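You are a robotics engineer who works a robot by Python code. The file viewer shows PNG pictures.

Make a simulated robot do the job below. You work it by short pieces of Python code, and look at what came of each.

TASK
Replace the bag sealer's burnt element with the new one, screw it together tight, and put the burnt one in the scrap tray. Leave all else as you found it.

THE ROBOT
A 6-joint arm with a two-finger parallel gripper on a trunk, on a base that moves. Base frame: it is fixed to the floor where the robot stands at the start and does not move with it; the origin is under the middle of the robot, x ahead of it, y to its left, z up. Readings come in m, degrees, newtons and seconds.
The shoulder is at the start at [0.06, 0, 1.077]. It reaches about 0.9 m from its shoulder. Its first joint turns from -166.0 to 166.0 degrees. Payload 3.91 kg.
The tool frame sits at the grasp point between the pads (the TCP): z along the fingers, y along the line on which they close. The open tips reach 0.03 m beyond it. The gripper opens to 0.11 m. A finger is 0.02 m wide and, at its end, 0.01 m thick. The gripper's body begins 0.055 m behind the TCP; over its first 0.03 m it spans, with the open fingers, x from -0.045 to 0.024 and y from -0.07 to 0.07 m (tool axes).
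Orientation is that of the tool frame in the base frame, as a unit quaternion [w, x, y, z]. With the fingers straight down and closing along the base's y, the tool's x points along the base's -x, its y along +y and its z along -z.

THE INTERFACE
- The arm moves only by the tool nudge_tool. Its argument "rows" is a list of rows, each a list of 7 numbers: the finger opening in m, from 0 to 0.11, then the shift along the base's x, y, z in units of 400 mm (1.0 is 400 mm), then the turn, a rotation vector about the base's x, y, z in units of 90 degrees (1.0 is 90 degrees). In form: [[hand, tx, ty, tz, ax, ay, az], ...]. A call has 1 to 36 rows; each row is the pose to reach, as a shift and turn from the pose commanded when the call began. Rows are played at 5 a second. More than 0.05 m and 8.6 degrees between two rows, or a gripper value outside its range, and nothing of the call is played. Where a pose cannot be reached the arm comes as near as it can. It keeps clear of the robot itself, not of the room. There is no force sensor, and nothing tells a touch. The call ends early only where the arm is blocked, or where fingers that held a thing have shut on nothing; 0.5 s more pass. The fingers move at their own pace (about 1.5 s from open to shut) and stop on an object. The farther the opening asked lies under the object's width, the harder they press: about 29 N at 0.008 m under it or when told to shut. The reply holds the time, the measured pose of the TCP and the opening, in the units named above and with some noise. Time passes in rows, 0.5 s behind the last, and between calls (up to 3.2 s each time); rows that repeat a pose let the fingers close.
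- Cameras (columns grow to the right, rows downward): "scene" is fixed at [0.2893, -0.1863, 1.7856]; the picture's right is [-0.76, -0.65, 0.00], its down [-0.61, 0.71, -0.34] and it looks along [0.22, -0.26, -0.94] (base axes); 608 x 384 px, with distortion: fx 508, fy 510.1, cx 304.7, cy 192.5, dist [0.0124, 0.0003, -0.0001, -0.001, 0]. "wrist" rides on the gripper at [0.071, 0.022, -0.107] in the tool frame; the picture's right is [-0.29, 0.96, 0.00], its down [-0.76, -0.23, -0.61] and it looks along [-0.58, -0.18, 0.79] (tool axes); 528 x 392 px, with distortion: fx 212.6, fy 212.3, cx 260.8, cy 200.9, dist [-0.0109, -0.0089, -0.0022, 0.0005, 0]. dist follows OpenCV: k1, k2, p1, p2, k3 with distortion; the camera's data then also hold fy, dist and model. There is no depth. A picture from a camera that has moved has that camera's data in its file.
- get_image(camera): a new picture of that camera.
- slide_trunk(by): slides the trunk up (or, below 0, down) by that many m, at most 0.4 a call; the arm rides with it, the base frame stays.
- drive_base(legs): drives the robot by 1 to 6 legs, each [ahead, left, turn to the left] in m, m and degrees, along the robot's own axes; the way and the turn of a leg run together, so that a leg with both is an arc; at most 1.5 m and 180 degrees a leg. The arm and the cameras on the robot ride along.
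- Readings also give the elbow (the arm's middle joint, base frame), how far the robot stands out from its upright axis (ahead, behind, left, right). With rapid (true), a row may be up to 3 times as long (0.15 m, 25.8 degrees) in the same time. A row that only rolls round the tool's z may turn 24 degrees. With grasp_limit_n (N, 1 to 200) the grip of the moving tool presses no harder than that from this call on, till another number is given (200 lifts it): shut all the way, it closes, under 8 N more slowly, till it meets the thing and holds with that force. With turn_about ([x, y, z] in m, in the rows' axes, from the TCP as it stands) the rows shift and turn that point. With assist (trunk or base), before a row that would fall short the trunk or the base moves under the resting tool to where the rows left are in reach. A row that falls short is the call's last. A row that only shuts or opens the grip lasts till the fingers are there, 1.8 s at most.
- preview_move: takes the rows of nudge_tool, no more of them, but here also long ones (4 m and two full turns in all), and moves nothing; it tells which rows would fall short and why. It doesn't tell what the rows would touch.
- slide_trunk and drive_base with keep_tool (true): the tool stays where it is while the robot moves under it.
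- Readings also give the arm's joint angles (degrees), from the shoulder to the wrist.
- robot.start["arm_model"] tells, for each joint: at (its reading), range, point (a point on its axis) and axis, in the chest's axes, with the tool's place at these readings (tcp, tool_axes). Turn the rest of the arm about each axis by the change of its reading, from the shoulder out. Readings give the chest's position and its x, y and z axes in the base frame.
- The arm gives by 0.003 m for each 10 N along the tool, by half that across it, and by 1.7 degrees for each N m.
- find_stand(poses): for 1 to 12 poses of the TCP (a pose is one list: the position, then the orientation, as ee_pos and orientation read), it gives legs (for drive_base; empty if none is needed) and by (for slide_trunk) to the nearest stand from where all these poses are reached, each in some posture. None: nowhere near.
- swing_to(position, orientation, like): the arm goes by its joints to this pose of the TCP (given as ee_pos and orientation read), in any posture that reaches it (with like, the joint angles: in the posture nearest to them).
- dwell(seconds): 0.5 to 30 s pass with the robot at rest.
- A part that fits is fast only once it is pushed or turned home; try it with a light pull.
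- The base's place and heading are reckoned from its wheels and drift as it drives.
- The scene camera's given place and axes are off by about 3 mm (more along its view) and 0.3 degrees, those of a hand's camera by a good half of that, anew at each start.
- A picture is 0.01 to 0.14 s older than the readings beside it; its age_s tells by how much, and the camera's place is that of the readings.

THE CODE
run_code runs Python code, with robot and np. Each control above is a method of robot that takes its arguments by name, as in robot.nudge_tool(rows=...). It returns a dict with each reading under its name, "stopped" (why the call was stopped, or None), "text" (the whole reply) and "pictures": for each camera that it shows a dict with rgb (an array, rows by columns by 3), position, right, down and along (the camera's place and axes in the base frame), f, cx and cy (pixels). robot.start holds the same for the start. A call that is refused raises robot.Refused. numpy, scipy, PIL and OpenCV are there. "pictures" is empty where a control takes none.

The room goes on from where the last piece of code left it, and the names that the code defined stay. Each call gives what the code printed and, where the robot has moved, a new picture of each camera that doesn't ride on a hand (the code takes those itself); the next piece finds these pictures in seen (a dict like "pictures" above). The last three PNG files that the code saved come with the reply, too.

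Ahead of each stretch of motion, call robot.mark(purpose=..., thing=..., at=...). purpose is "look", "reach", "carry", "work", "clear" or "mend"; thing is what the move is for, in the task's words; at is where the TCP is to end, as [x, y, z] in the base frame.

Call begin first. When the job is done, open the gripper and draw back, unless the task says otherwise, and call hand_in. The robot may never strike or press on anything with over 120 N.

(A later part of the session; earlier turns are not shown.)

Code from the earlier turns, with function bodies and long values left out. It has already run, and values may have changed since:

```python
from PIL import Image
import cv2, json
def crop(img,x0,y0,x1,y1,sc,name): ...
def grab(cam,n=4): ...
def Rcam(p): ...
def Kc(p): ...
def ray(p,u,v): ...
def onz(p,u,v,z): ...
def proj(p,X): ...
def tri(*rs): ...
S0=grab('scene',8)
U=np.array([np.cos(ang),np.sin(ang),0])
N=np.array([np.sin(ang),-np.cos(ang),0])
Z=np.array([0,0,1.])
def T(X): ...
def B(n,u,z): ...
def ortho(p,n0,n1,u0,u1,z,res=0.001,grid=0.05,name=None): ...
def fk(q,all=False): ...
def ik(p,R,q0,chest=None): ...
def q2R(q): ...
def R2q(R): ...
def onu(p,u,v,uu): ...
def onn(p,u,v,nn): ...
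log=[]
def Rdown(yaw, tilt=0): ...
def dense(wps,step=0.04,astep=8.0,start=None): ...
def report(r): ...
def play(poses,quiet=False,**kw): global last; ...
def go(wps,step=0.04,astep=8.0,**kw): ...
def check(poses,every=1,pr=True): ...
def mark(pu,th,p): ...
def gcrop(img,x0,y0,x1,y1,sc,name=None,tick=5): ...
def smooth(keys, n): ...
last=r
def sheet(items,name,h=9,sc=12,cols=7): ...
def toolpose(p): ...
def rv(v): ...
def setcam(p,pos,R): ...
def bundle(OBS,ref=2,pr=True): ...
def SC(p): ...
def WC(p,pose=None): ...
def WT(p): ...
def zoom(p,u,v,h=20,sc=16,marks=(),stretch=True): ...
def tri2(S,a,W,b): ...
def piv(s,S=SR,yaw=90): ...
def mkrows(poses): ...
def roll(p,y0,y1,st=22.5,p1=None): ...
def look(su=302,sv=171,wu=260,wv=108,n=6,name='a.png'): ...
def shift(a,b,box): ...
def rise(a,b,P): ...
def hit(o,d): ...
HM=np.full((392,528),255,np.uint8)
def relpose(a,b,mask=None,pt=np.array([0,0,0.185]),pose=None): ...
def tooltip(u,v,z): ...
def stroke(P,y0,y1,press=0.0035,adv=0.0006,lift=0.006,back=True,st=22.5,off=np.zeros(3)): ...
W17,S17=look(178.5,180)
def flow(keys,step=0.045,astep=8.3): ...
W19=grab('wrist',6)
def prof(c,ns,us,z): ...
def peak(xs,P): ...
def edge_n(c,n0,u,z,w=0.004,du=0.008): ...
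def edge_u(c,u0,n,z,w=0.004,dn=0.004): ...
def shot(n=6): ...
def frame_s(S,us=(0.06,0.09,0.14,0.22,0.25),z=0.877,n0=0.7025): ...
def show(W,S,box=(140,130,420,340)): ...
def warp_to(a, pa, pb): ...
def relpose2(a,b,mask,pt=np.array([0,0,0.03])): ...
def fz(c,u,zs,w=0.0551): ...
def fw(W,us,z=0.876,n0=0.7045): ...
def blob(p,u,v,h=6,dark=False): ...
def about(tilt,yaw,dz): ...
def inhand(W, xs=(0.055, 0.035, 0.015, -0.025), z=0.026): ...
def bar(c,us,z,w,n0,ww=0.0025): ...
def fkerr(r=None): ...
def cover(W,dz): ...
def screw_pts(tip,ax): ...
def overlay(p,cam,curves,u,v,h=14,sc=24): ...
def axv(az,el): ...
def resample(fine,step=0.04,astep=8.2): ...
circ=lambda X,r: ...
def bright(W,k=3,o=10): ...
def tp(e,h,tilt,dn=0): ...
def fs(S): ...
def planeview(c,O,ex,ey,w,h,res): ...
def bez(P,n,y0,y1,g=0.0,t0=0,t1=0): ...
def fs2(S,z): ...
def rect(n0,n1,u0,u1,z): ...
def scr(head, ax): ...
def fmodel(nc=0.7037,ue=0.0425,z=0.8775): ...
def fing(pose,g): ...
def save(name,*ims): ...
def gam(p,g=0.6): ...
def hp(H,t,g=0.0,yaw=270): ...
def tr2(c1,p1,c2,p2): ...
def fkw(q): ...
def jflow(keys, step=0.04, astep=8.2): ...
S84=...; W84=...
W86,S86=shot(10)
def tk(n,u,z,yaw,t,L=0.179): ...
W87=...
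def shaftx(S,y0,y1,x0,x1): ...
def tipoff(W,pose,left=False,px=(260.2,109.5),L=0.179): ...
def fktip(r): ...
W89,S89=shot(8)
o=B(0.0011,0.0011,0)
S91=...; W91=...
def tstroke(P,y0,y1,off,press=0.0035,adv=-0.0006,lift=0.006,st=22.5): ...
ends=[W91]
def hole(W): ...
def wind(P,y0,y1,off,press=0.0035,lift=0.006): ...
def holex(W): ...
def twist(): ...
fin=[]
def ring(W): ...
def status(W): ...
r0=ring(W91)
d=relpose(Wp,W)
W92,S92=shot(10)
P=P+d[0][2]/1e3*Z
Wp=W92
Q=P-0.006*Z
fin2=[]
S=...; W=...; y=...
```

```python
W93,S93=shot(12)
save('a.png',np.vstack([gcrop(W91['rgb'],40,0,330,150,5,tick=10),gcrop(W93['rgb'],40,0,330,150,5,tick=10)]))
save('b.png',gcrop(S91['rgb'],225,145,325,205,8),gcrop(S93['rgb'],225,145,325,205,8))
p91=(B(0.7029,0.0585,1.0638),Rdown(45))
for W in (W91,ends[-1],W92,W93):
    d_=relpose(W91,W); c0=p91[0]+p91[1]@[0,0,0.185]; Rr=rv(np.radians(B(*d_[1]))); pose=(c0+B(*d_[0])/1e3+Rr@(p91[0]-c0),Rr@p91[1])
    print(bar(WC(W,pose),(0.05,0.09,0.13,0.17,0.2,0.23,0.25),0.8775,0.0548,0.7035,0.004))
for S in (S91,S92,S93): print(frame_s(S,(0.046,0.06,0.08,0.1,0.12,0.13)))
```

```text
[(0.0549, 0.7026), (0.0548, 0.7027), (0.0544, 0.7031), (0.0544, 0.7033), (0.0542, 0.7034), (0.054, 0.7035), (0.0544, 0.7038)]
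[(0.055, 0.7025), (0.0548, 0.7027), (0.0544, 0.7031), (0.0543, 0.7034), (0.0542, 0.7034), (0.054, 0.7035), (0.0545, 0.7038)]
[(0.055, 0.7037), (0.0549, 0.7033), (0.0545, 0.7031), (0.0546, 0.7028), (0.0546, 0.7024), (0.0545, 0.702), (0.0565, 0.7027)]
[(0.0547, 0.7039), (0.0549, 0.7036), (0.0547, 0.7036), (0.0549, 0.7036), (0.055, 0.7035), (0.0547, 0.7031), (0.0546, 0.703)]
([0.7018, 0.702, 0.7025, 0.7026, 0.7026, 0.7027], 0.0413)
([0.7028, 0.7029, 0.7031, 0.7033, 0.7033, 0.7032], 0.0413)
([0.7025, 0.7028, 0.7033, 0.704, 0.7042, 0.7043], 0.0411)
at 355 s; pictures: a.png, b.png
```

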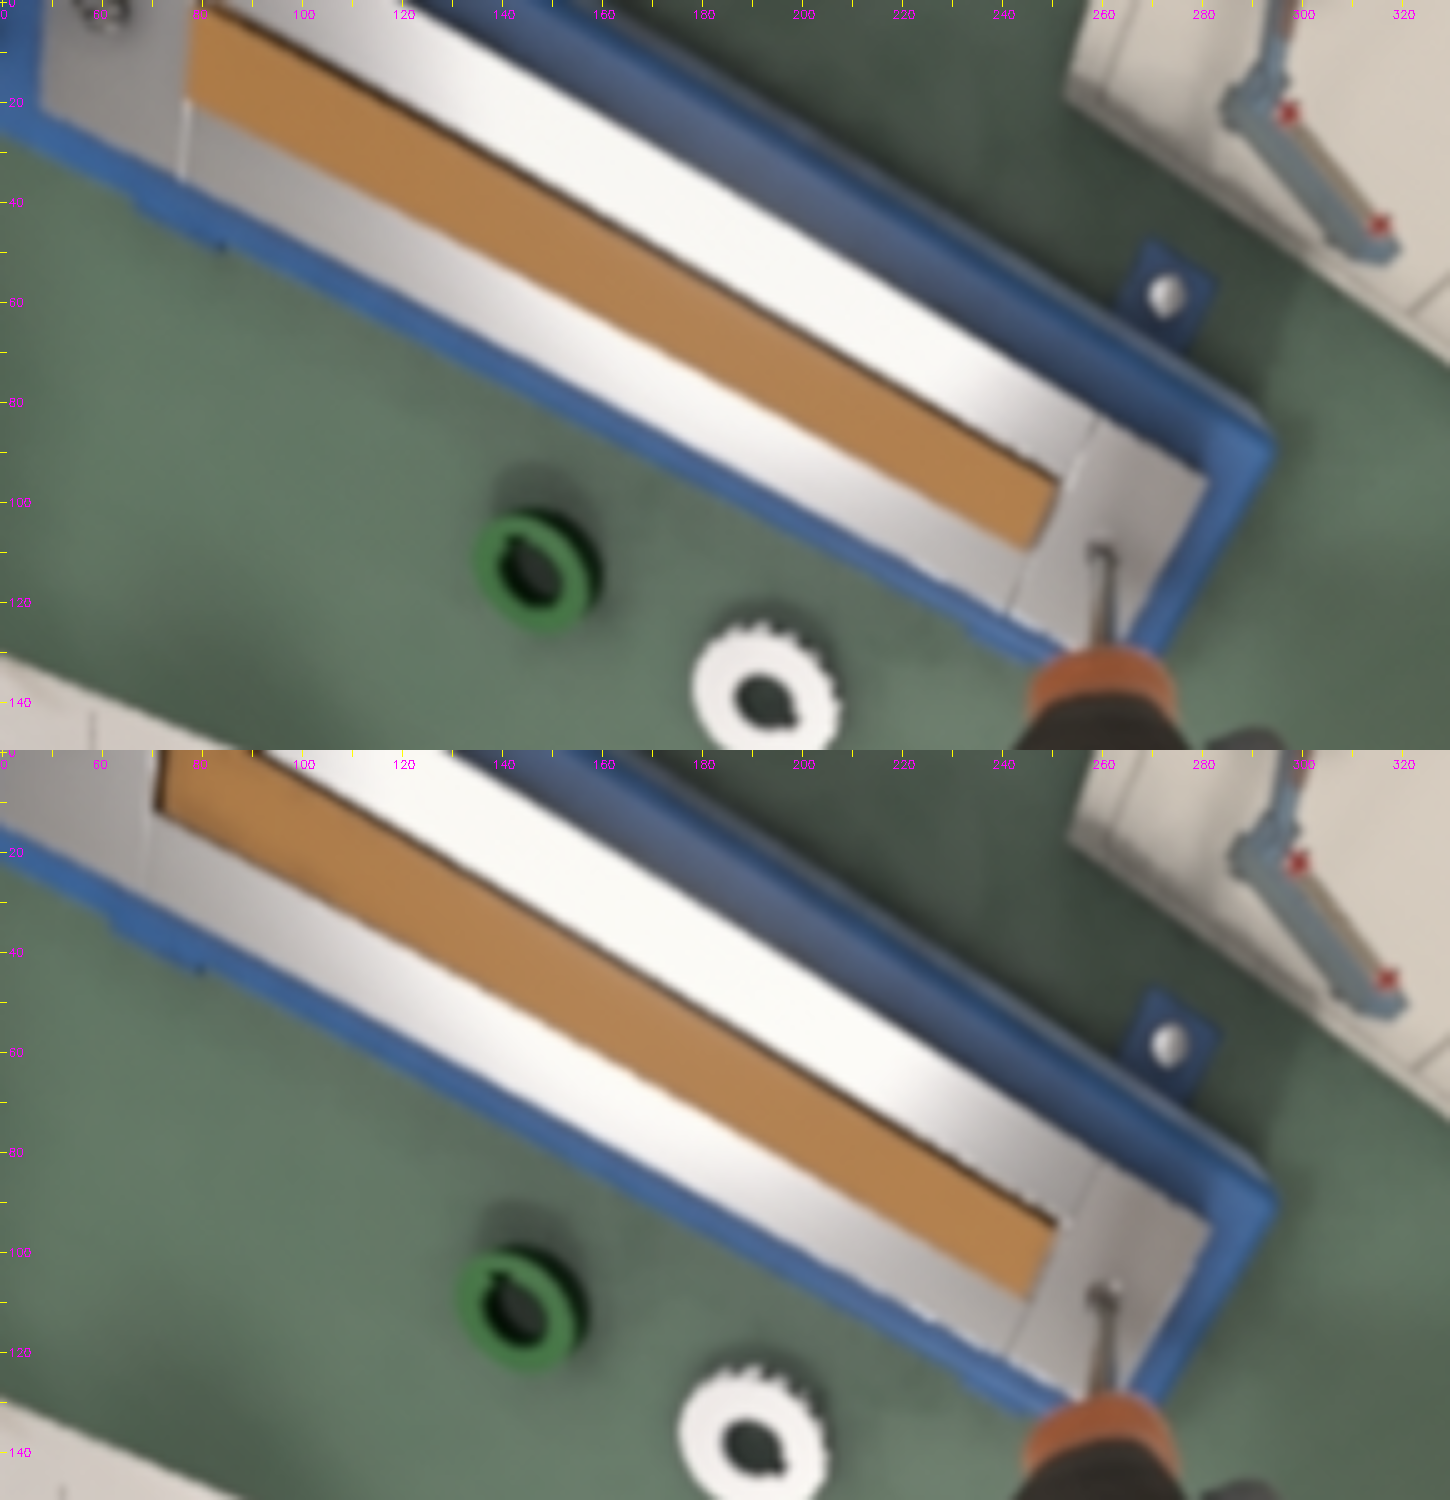

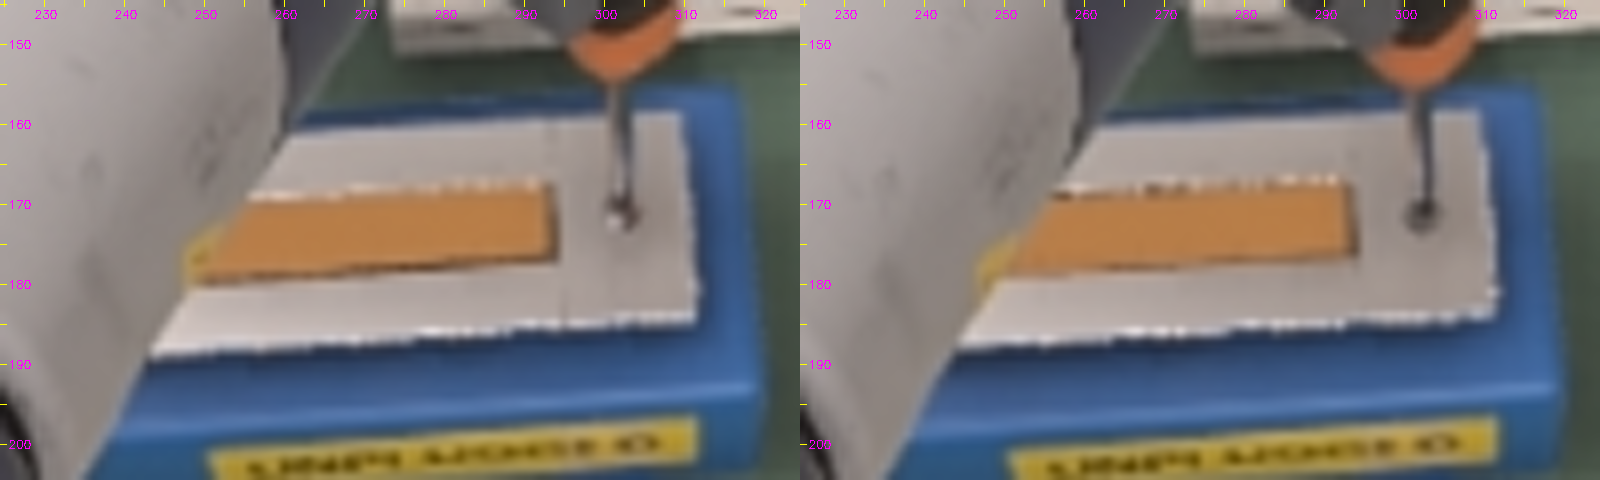

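```python
for k in (0,11,12,13,14,15,16,17,18,19,84):
    if 'S%d'%k in globals(): print(k,frame_s(globals()['S%d'%k],(0.046,0.07,0.09,0.11,0.13,0.18,0.22,0.26,0.3)))
ks=[k for k in (15,16,17,18) if 'W%d'%k in globals()]
Image.fromarray(np.vstack([np.hstack([globals()['W%d'%k]['rgb'][:260] for k in ks[:2]]),np.hstack([fin2[3][1]['rgb'][:260],fin2[4][1]['rgb'][:260]])])).resize((1584,780),Image.BICUBIC).save('a.png')
Image.fromarray(np.vstack([np.hstack([f[i][1]['rgb'][:260] for i in (1,2)]) for f in (fin,fin2)])).resize((1584,780),Image.BICUBIC).save('b.png')
```

```text
0 ([0.7022, 0.7021, 0.7024, 0.7024, 0.7024, 0.7025, 0.7026, 0.7027, 0.7027], 0.0413)
11 ([0.702, 0.7021, 0.7023, 0.7025, 0.7023, 0.7, 0.7025, 0.701, 0.7033], 0.0412)
12 ([0.7024, 0.7026, 0.7029, 0.7028, 0.7028, 0.6999, 0.704, 0.7006, 0.7027], 0.0413)
13 ([0.7023, 0.7026, 0.7029, 0.7028, 0.7028, 0.7018, 0.6997, 0.7012, 0.7036], 0.0413)
14 ([0.7023, 0.7026, 0.7029, 0.7028, 0.7028, 0.6998, 0.699, 0.7022, 0.703], 0.0413)
15 ([0.7029, 0.7029, 0.7032, 0.7031, 0.7031, 0.7035, 0.7051, 0.7026, 0.7056], 0.0416)
16 ([0.7029, 0.7029, 0.7032, 0.7031, 0.7031, 0.703, 0.7031, 0.7029, 0.7028], 0.0417)
17 ([0.7016, 0.7018, 0.7019, 0.702, 0.7021, 0.7026, 0.7031, 0.7031, 0.7035], 0.0414)
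19 ([0.7016, 0.7018, 0.7019, 0.702, 0.7021, 0.7026, 0.703, 0.703, 0.7034], 0.0414)
84 ([0.7019, 0.7021, 0.7025, 0.7026, 0.7026, 0.703, 0.7034, 0.7032, 0.7036], 0.0413)
at 355 s; pictures: a.png, b.png
```

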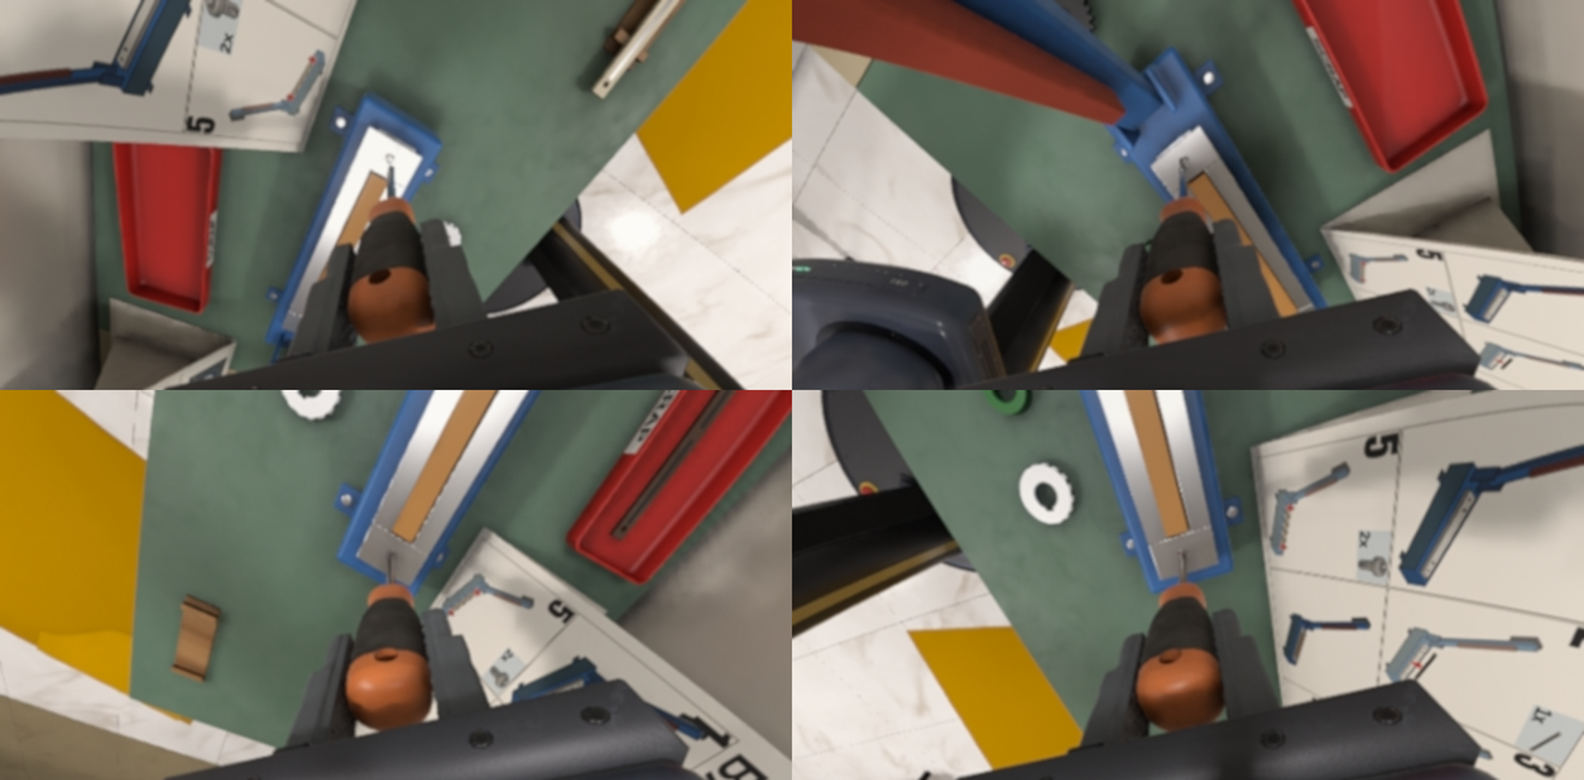

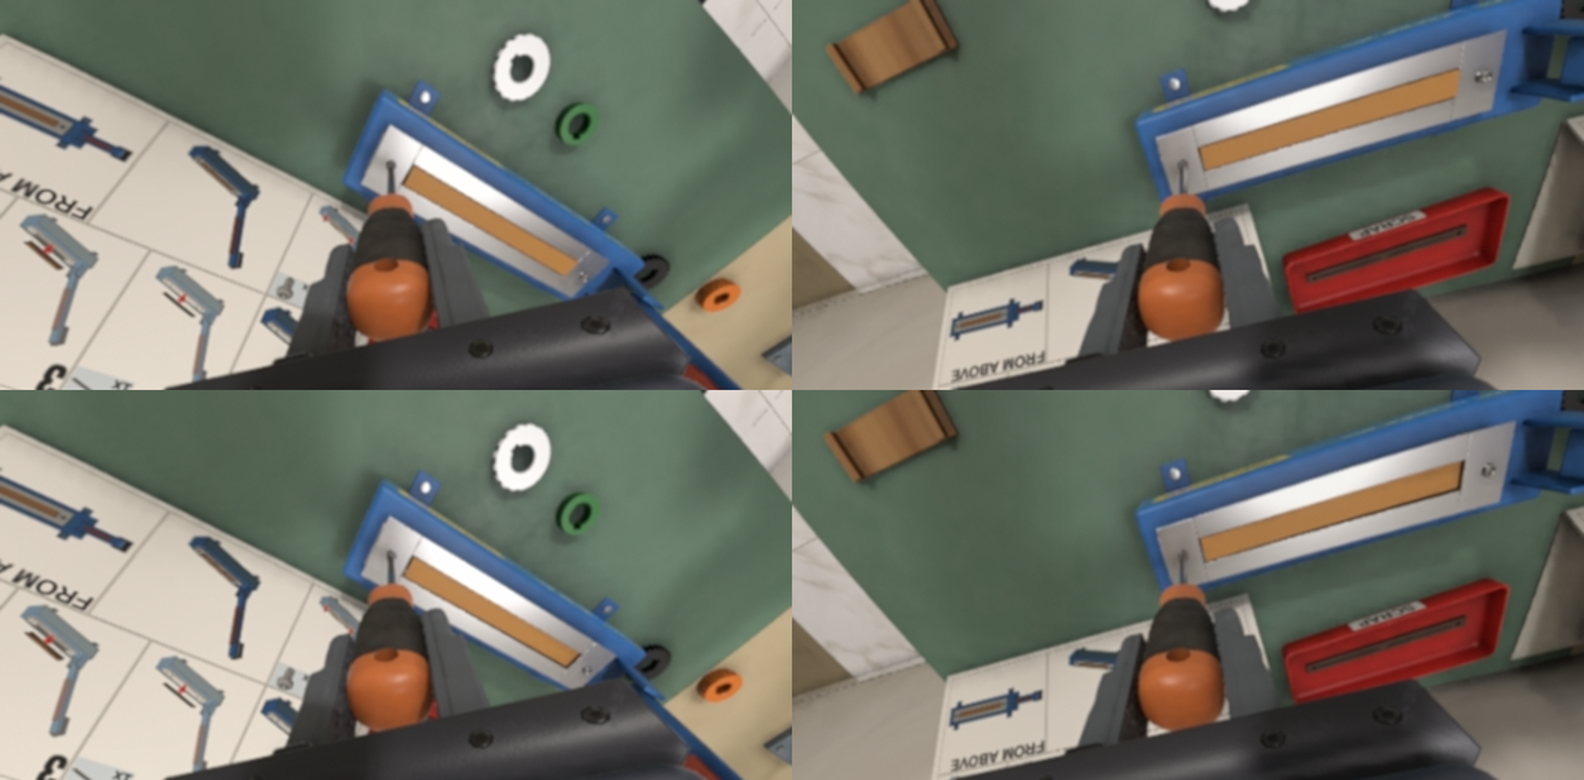

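```python
def vprof(c,n,u0,u1,zs):
    us_=np.linspace(u0,u1,41); X=np.array([B(n,u,z) for z in zs for u in us_]); uv=proj(c,X).reshape(len(zs),41,2).astype(np.float32)
    return cv2.remap(c['rgb'].astype(np.float32),uv[...,0],uv[...,1],cv2.INTER_CUBIC).mean(1)
c19=WC(W19,(log[29][0]['p'],log[29][0]['R'])); c84=WC(W84,W84['cmd'])
zs=np.arange(0.80,0.90,0.0001)
from scipy.signal import find_peaks
for u0,u1 in ((0.045,0.052),(0.08,0.1),(0.1,0.13),(0.13,0.17),(0.17,0.22)):
    for c in (c19,c84):
        p=vprof(c,0.6765,u0,u1,zs); g=np.linalg.norm(np.gradient(cv2.GaussianBlur(p,(1,0),0,sigmaY=3),axis=0),axis=1); pk=find_peaks(g,height=0.8,distance=12)[0]; print(u0,np.round(zs[pk]*1e3,1))
def vort(c,n):
    us_=np.arange(0.2,0.02,-0.00015); zz=np.arange(0.895,0.84,-0.00015); X=(n*N+us_[None,:,None]*U+zz[:,None,None]*Z).reshape(-1,3); uv=proj(c,X).reshape(len(zz),-1,2).astype(np.float32)
    return cv2.remap(gam(c)['rgb'],uv[...,0],uv[...,1],cv2.INTER_CUBIC)
Image.fromarray(np.vstack([vort(c19,0.6765),vort(c84,0.6765)])).save('a.png')
```

```text
0.045 [810.  844.8 855.  858.3 874.  876.9 879.8 882.  886.4 888.8]
0.045 [811.1 845.5 855.5 859.1 863.3 877.6 886.6 889. ]
0.08 [809.9 821.9 827.6 830.5 833.4 844.9 855.1 858.6 877.2 882.  885.  888.7]
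0.08 [810.7 822.6 828.4 831.2 834.1 845.6 855.8 859.2 877.9 882.3 885.3 888.8]
0.1 [809.9 821.7 833.4 845.1 855.1 858.6 862.7 877.1 882.1 885.1 888.7]
0.1 [810.7 822.5 834.1 845.8 855.6 859.2 877.7 882.5 885.4 888.9]
0.13 [810.  822.1 833.5 845.1 854.5 858.9 862.5 876.2 882.2 885.2 888.6]
0.13 [810.9 823.1 834.2 845.8 855.1 859.5 877.  882.5 885.4 888.9]
0.17 [854.  858.8 862.5 875.9 882.3 885.3 889.3]
0.17 [854.6 859.4 863.3 876.5 882.6 885.6 889.4]
at 355 s; pictures: a.png
```

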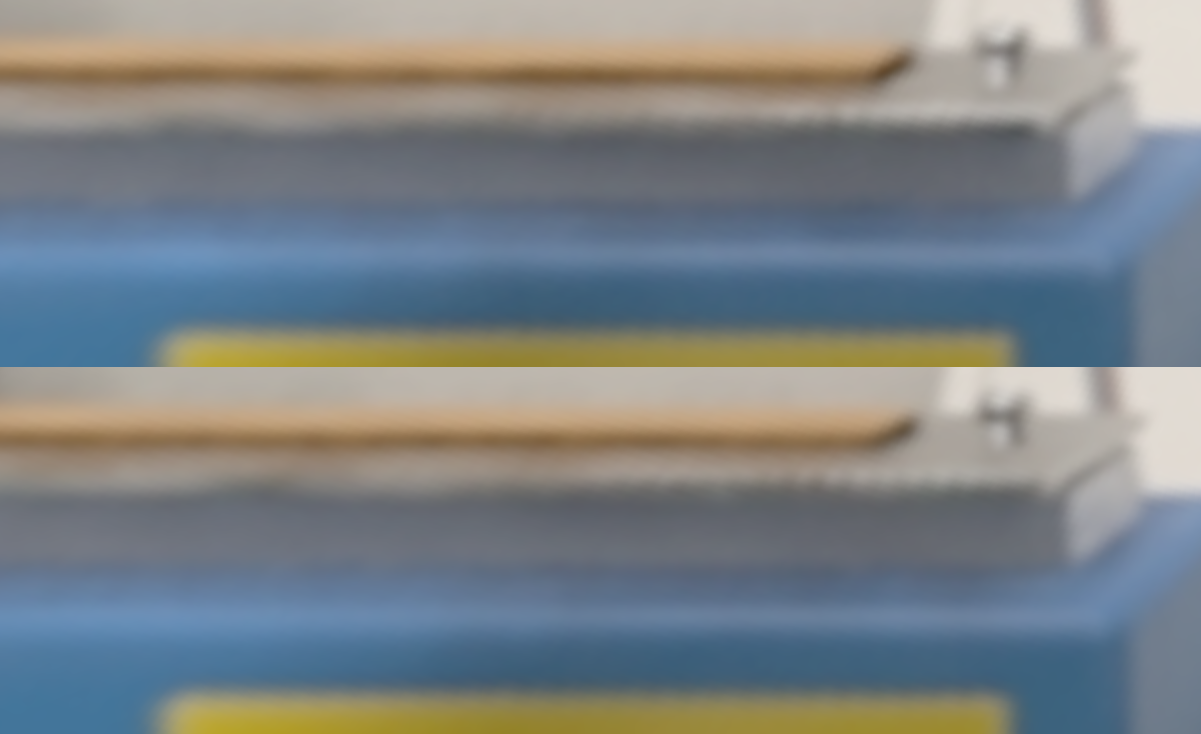

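```python
P=B(0.7029,0.0585,1.0587)
mark('mend','right screw',P)
r=play(roll(Q,45,180,19.3,Q+0.0008*Z)); W94,S94=shot(6); print(status(W94),relpose(fin[2][1],W94)[:2],relpose(fin2[2][1],W94)[:2])
r=play(roll(Q+0.0008*Z,180,315,19.3,Q+0.0016*Z)); W95,S95=shot(6); print(status(W95))
print(frame_s(S94,(0.046,0.07,0.11,0.13)),frame_s(S95,(0.046,0.07,0.11,0.13)))
save('a.png',*[gcrop(w['rgb'],420,10,500,90,6,tick=10) for w in (fin[2][1],fin2[2][1],W94)])
save('b.png',zoom(W95,260,108,h=20,sc=14),zoom(S95,302,169,h=14,sc=20),zoom(W95,260,165,h=70,sc=4,stretch=False))
```

```text
t 356.8 cmd [0.7029 0.0585 1.0546] err mm [0.1 0.2 4.9] deg [ 0.24 -0.27  0.01] g 0.0312 q [75.9, 40.1, 0.0, 63.8, 0.3, 76.0, -30.9] stop None
z 1060.3 defl 5.6 twist 0.04 g 0.0312 ring [178.5, 174.6] (array([ 0.7 , -0.03, -1.25]), array([ 0.09, -0.14, -0.43])) (array([ 1.06,  0.17, -0.62]), array([ 0.06,  0.17, -0.65]))
t 358.5 cmd [0.7029 0.0585 1.0554] err mm [-1.   0.8  3.2] deg [ 0.12 -0.34 -0.03] g 0.0312 q [75.9, 39.8, 0.0, 64.2, 0.3, 75.7, -165.8] stop None
z 1060.8 defl 5.4 twist -0.03 g 0.0312 ring [178.6, 174.6]
([0.7022, 0.7026, 0.7033, 0.7032], 0.0411) ([0.7017, 0.7019, 0.7029, 0.7031], 0.0413)
at 359 s; pictures: scene, a.png, b.png
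```

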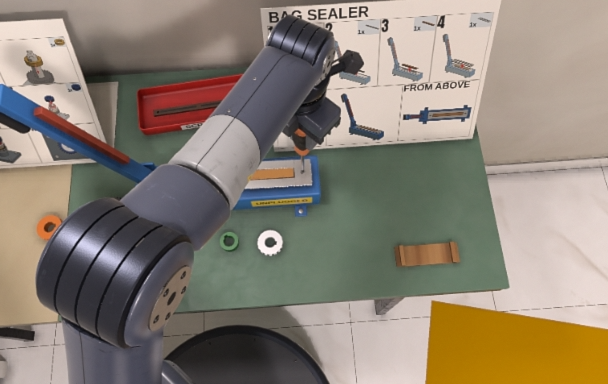

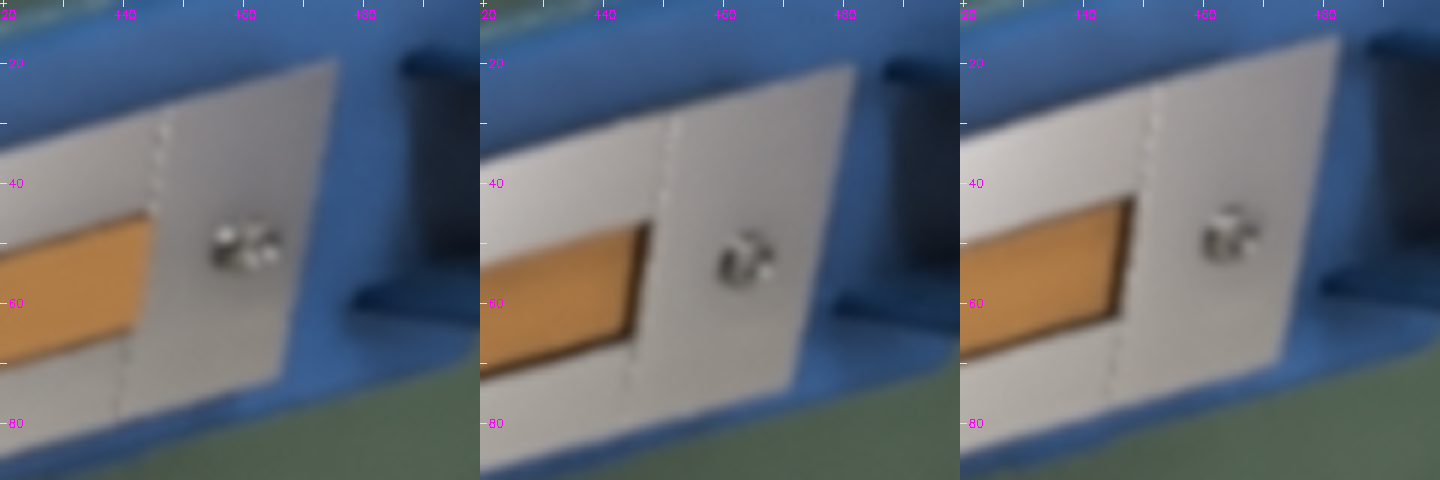

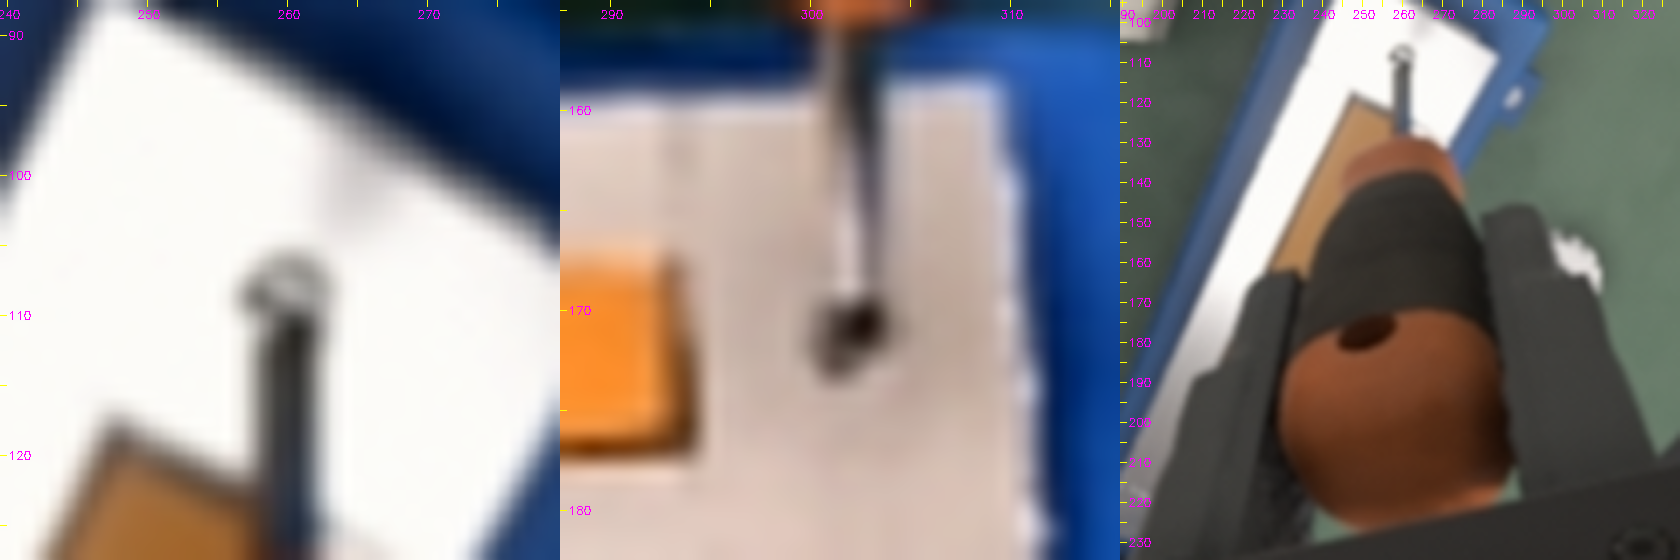

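```python
PLt=B(0.7035,0.2950,1.0638); hov=PLt+0.008*Z
ps=[(P+0.004*Z,Rdown(315),0.0),(P+0.014*Z,Rdown(315),0.0)]+flow([(*T(P+0.014*Z),315,0,0.0),(0.7031,0.10,1.084,319,0,0.0),(0.7034,0.26,1.084,336,0,0.0),(*T(hov+0.005*Z),340,0,0.0)],step=0.042)+[(hov,Rdown(340),0.0)]
check(ps,4); mark('carry','screwdriver',hov); r=play(ps); print(fkerr(),fktip(r))
W96,S96=shot(12)
print(frame_s(S96,(0.046,0.07,0.09,0.11,0.13,0.18,0.22,0.26,0.28,0.305)),[edge_u(SC(S),0.311,n,0.877,dn=.004,w=.005) for S in (S84,S96) for n in (0.685,0.72)])
print(tipoff(W96,W96['cmd'],True,L=0.1793),relpose(W17,W96))
save('a.png',zoom(W96,260,108,h=20,sc=14),zoom(S96,178,178,h=14,sc=20),zoom(S84,178,178,h=14,sc=20))
Image.fromarray(np.vstack([gcrop(S['rgb'],150,145,325,205,8) for S in (S84,S96)])).save('b.png')
save('c.png',gcrop(W96['rgb'],160,40,420,200,5,tick=10))
```

```text
0 [  76.   40.    0.   63.   -0.   77. -166.] 0.0 elb [0.428 0.222 1.374] wr [0.703 0.058 1.268]
4 [  64.   31.    0.   73.   -0.   75. -165.] 0.0 elb [0.402 0.278 1.402] wr [0.703 0.176 1.289]
8 [  50.   29.    0.   79.   -0.   72. -164.] 0.0 elb [0.394 0.319 1.41 ] wr [0.703 0.295 1.277]
t 360.8 cmd [0.7035 0.295  1.0718] err mm [-0.9 -0.1 -0.5] deg [ 0.14 -0.09  0.04] g 0.0312 q [49.4, 28.5, 0.0, 79.7, 0.1, 71.8, -164.4] stop None
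(array([-0.4,  0.6,  1.2]), array([ 0.08, -0.02,  0.11]), [-0.517, 0.073]) (array([ 703.1,  295.6, 1073. ]), array([703.2, 295.8]), 1071.3)
([0.7017, 0.7019, 0.7025, 0.7029, 0.7031, 0.7038, 0.7047, 0.705, 0.7052, 0.7056], 0.0413) [0.3095, 0.3094, 0.3095, 0.3096]
('w', array([0.0549, 0.0551, 0.0553, 0.0552]), 'tip-centre n', array([-1.1, -1.2, -1.2, -1.1]), 'tip-end u', array([-14. , -18.3, -14.4, -14.3])) (array([-3.01,  1.75, 14.28]), array([ 0.01, -1.01, -0.01]), 169, 0.39)
at 361 s; pictures: scene, a.png, b.png, c.png
```

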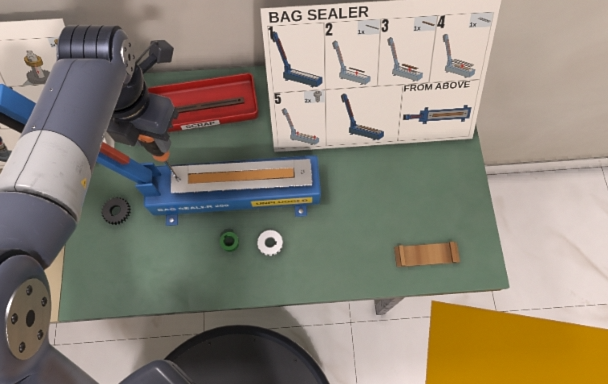

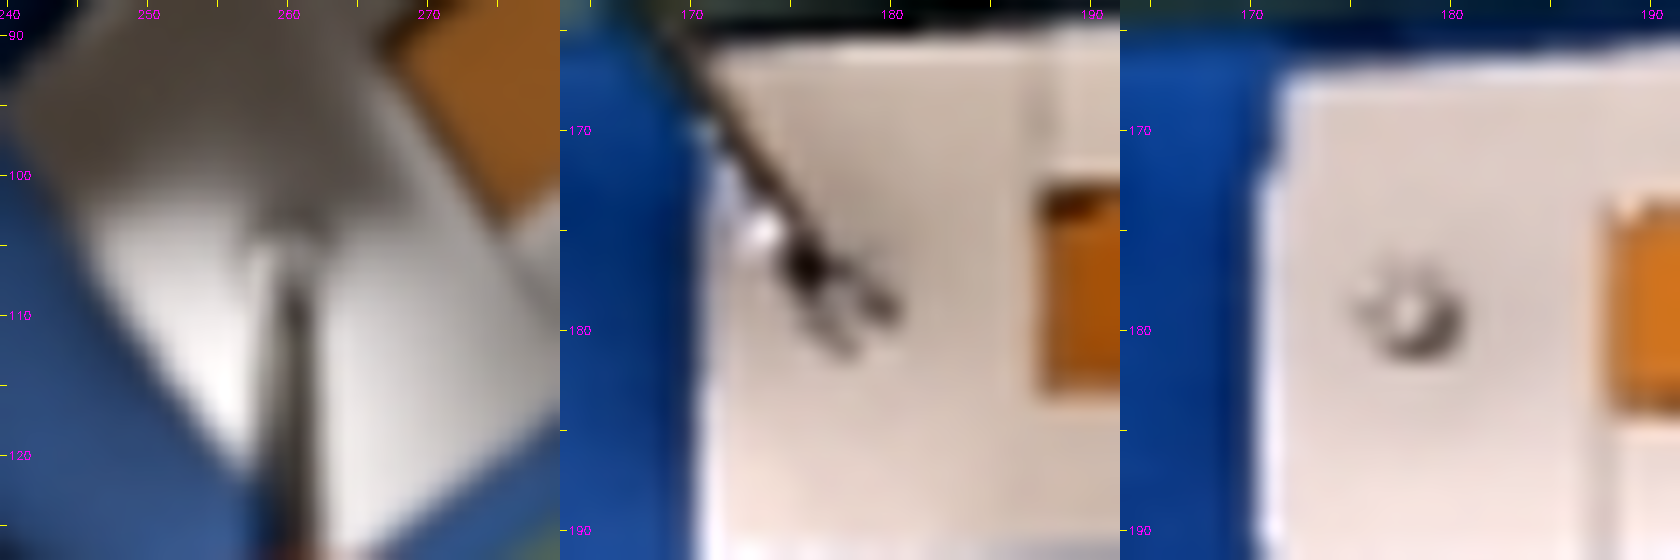

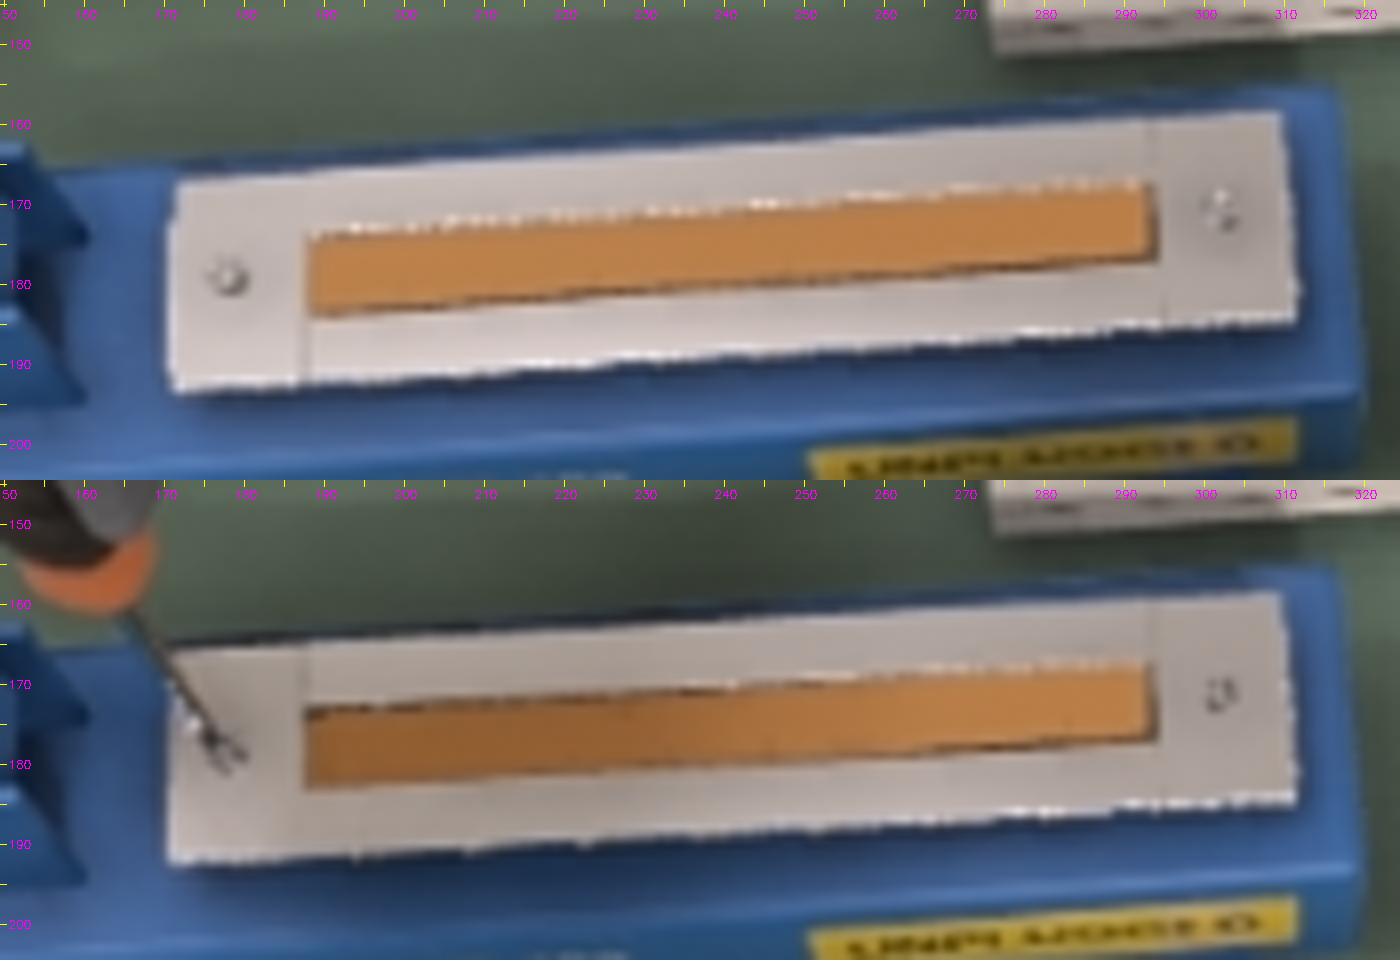

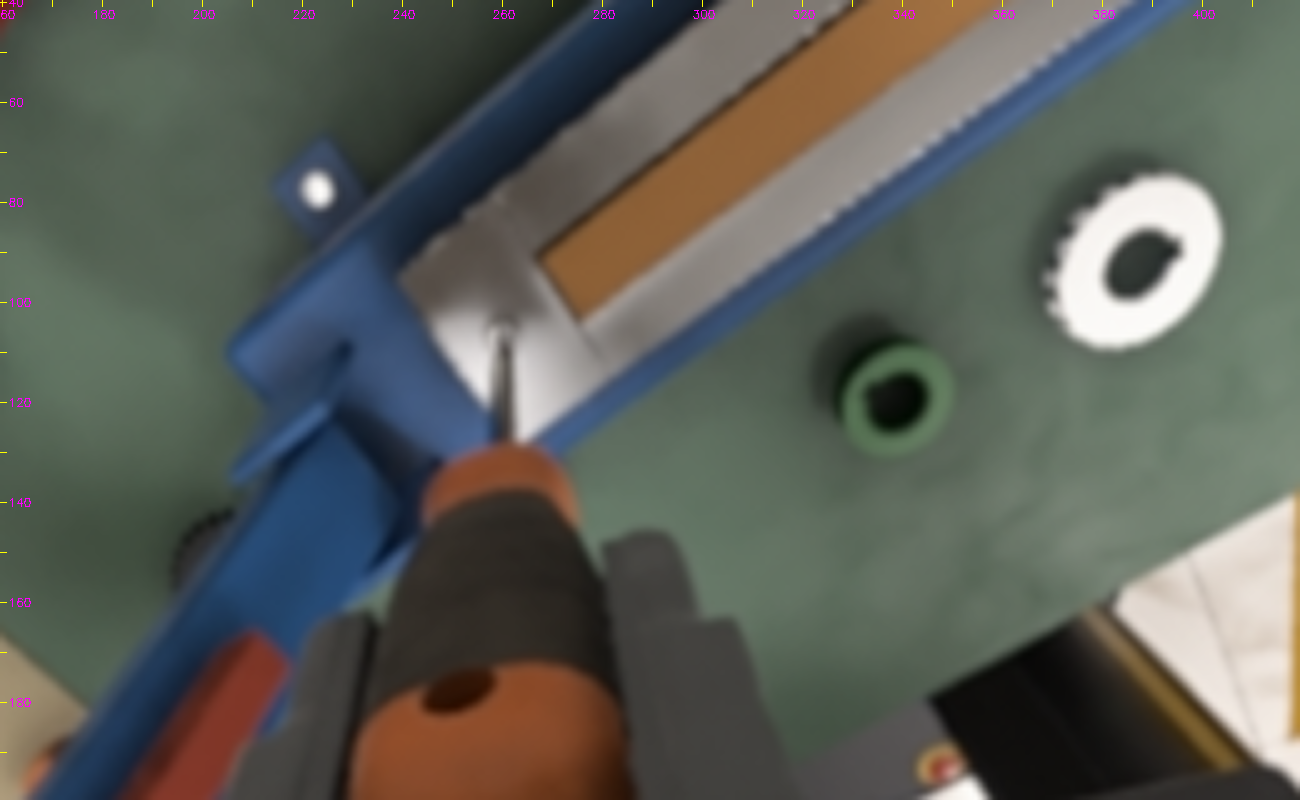

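```python
P=B(0.7042,0.2941,1.0638); R340=Rdown(340)
mark('work','left screw',P)
r=play([(P+0.005*Z,R340,0.0),(P+0.002*Z,R340,0.0),(P,R340,0.0),(P-0.001*Z,R340,0.0)]); print(fkerr(),fktip(r))
W97,S97=shot(10)
print(frame_s(S97,(0.046,0.07,0.09,0.11,0.13,0.18,0.22,0.26,0.28,0.305)))
ML=HM.copy(); ML[100:,:240]=0
print(relpose(W17,W97,ML),relpose(W96,W97,ML))
save('a.png',zoom(W97,260,108,h=20,sc=14),zoom(S97,178,178,h=14,sc=20),zoom(W17,260,108,h=20,sc=14))
```

```text
t 361.7 cmd [0.7042 0.2941 1.0628] err mm [-0.3  0.   2.8] deg [0.11 0.03 0.04] g 0.0312 q [49.6, 29.2, 0.0, 80.1, 0.1, 70.8, -164.5] stop None
(array([-0.1, -0.2,  2.5]), array([0.08, 0.08, 0.01]), [-0.517, 0.073]) (array([ 704.1,  293.9, 1065.3]), array([703.9, 294.2]), 1065.6)
([0.7017, 0.7019, 0.7023, 0.7027, 0.7031, 0.7037, 0.7046, 0.7049, 0.705, 0.7055], 0.0413)
(array([-0.34,  0.47,  5.64]), array([ 0.26,  0.24, -0.05]), 83, 0.305) (array([ 0.54, -1.06, -7.53]), array([-0.01,  0.05, -0.03]), 89, 0.296)
at 362 s; pictures: scene, a.png
```

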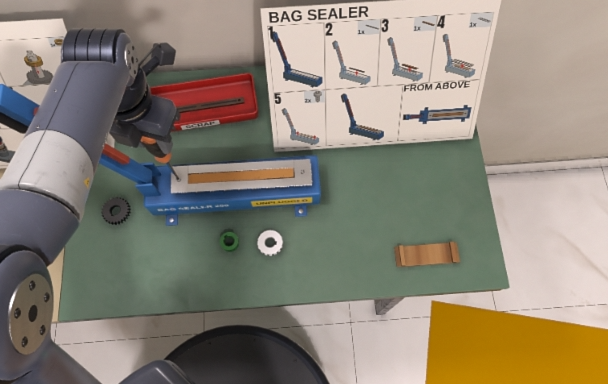

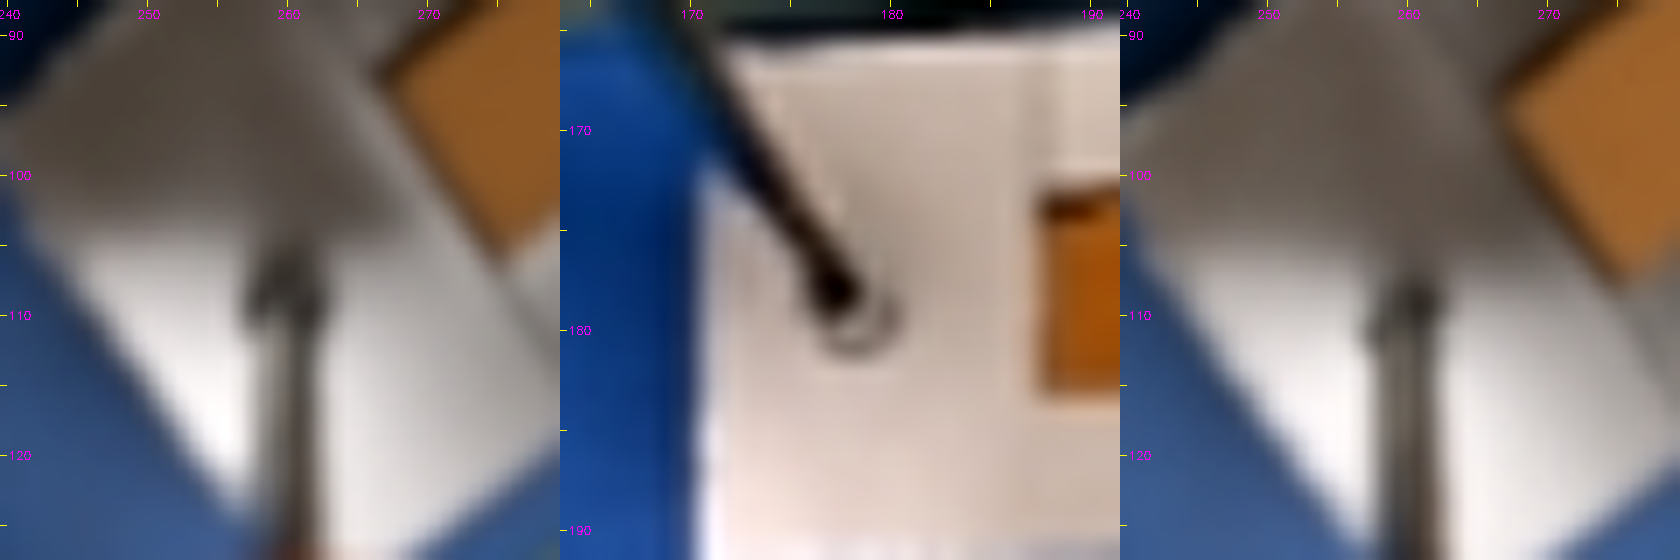

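```python
P=B(0.7036,0.2943,1.0640); oL=B(0.0009,0.0001,0)
r=play([(P+0.5*oL-0.0035*Z,R340,0.0)]+roll(P+0.5*oL-0.0035*Z,340,70,22.5,P-0.0041*Z)); W98,S98=shot(8); print(status(W98),fktip(r),frame_s(S98,(0.046,0.18,0.28,0.305)))
P[2]=fktip(r)[0][2]/1e3-0.0012; Wp=W98; endsL=[(W98,S98)]
r=tstroke(P,340,70,oL); W,S=shot(8); d=relpose(Wp,W); print(status(W),fktip(r),d,frame_s(S,(0.046,0.18,0.28,0.305))); endsL.append((W,S)); Wp=W; P=P+d[0][2]/1e3*Z
save('b.png',zoom(W,260,108,h=20,sc=14),zoom(S,178,178,h=14,sc=20),zoom(W,260,165,h=70,sc=4,stretch=False))
```

```text
t 364.7 cmd [0.7036 0.2943 1.0599] err mm [0.2 1.5 4.3] deg [-0.25 -0.39  0.36] g 0.0312 q [49.4, 29.0, 0.0, 80.6, -0.2, 70.0, 105.6] stop None
z 1064.2 defl 4.3 twist 0.29 g 0.0312 ring [178.5, 174.6] (array([ 704. ,  294.6, 1064.2]), array([705.2, 293.9]), 1064.2) ([0.7018, 0.7037, 0.705, 0.7052], 0.0413)
t 371.2 cmd [0.7036 0.2943 1.0589] err mm [0.6 2.  4. ] deg [-0.18 -0.29  0.11] g 0.0312 q [49.4, 29.0, 0.0, 80.7, -0.2, 69.9, 105.7] stop None
z 1063.7 defl 4.8 twist 0.11 g 0.0312 ring [178.5, 174.6] (array([ 703.7,  294.6, 1063.7]), array([705. , 293.9]), 1062.9) (array([ 0.11, -0.02, -0.68]), array([-0.01, -0.04, -0.05]), 61, 0.029) ([0.7018, 0.7036, 0.7046, 0.7049], 0.0413)
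at 371 s; pictures: scene, b.png
```

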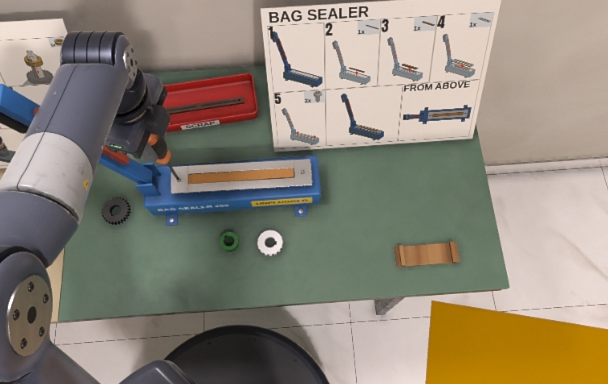

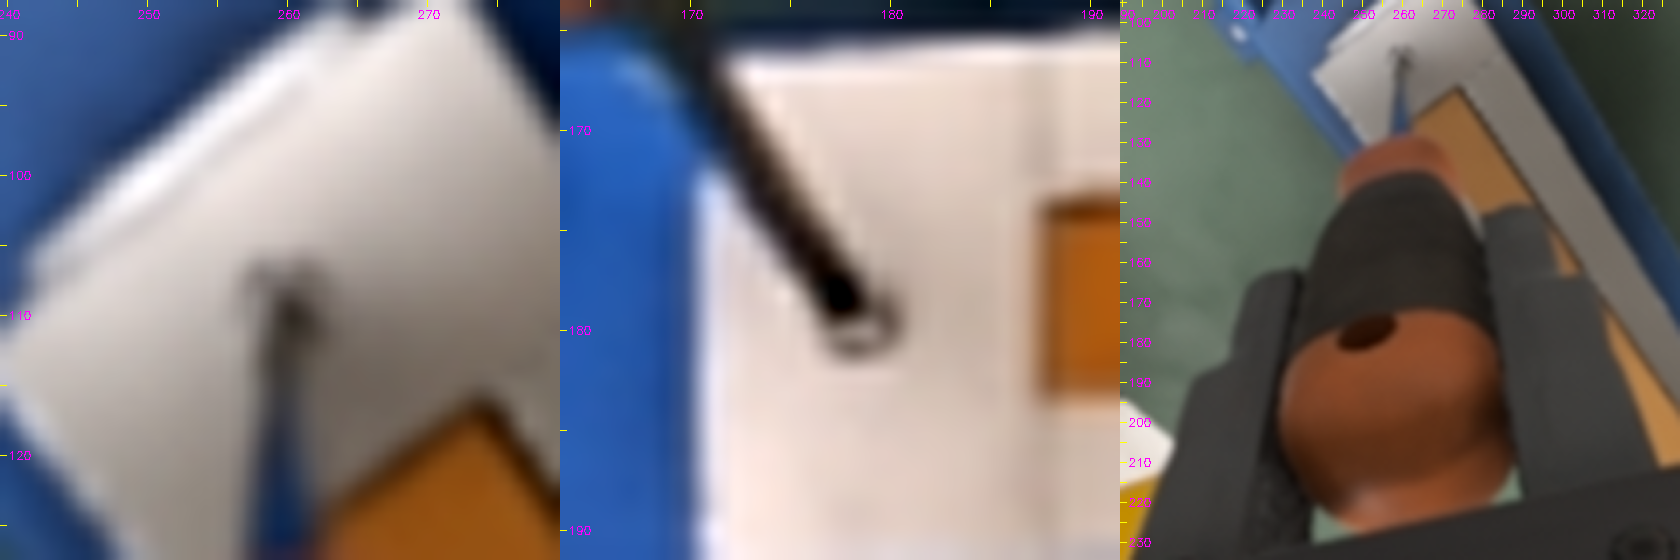

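```python
for i in range(4):
    r=tstroke(P,340,70,oL,press=0.004); W,S=shot(8); d=relpose(Wp,W); print(status(W),d,frame_s(S,(0.046,0.18,0.28,0.305))); endsL.append((W,S)); Wp=W; P=P+d[0][2]/1e3*Z
    if not -0.9<d[0][2]<-0.4 or twist()>0.6: break
save('b.png',zoom(W,260,108,h=20,sc=14),zoom(S,178,178,h=14,sc=20),zoom(W,260,165,h=70,sc=4,stretch=False))
Image.fromarray(np.vstack([gcrop(S_['rgb'],150,145,325,205,8) for S_ in (S0,S)])).save('a.png')
```

```text
t 377.3 cmd [0.7036 0.2943 1.0577] err mm [-0.2  0.8  3.9] deg [-0.18 -0.29  0.47] g 0.0312 q [49.4, 29.1, 0.0, 80.7, -0.2, 69.8, 105.5] stop None
z 1062.9 defl 5.1 twist 0.39 g 0.0312 ring [178.6, 174.6] (array([-0.07, -0.08, -0.52]), array([-0.07,  0.05,  0.29]), 60, 0.035) ([0.7017, 0.7035, 0.7044, 0.7046], 0.0413)
t 383.8 cmd [0.7036 0.2943 1.0572] err mm [0.7 0.7 4.5] deg [-0.22 -0.13  0.11] g 0.0312 q [49.4, 29.4, 0.0, 80.4, -0.1, 70.2, 105.6] stop None
z 1062.1 defl 4.9 twist 0.15 g 0.0312 ring [178.5, 174.6] (array([-0.  ,  0.15, -0.82]), array([ 0.09,  0.24, -0.22]), 55, 0.027) ([0.7018, 0.7035, 0.7044, 0.7046], 0.0414)
t 390.1 cmd [0.7036 0.2943 1.0564] err mm [0.2 0.9 5.2] deg [-0.22 -0.13  0.25] g 0.0312 q [49.3, 29.2, 0.0, 80.7, -0.2, 69.8, 105.5] stop None
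z 1062.1 defl 5.7 twist 0.33 g 0.0312 ring [178.5, 174.6] (array([-0.02, -0.02, -0.49]), array([-0.06, -0.15,  0.27]), 61, 0.053) ([0.7018, 0.7034, 0.7043, 0.7045], 0.0414)
t 396.3 cmd [0.7036 0.2943 1.0559] err mm [0.1 1.  3.6] deg [-0.15 -0.45  0.36] g 0.0312 q [49.4, 29.2, 0.0, 80.9, -0.1, 69.5, 105.4] stop None
z 1061.0 defl 5.1 twist 0.37 g 0.0312 ring [178.6, 174.6] (array([-0.12,  0.03, -0.72]), array([ 0.05, -0.13, -0.08]), 60, 0.034) ([0.7018, 0.7033, 0.7039, 0.7043], 0.0413)
at 396 s; pictures: scene, b.png, a.png
```

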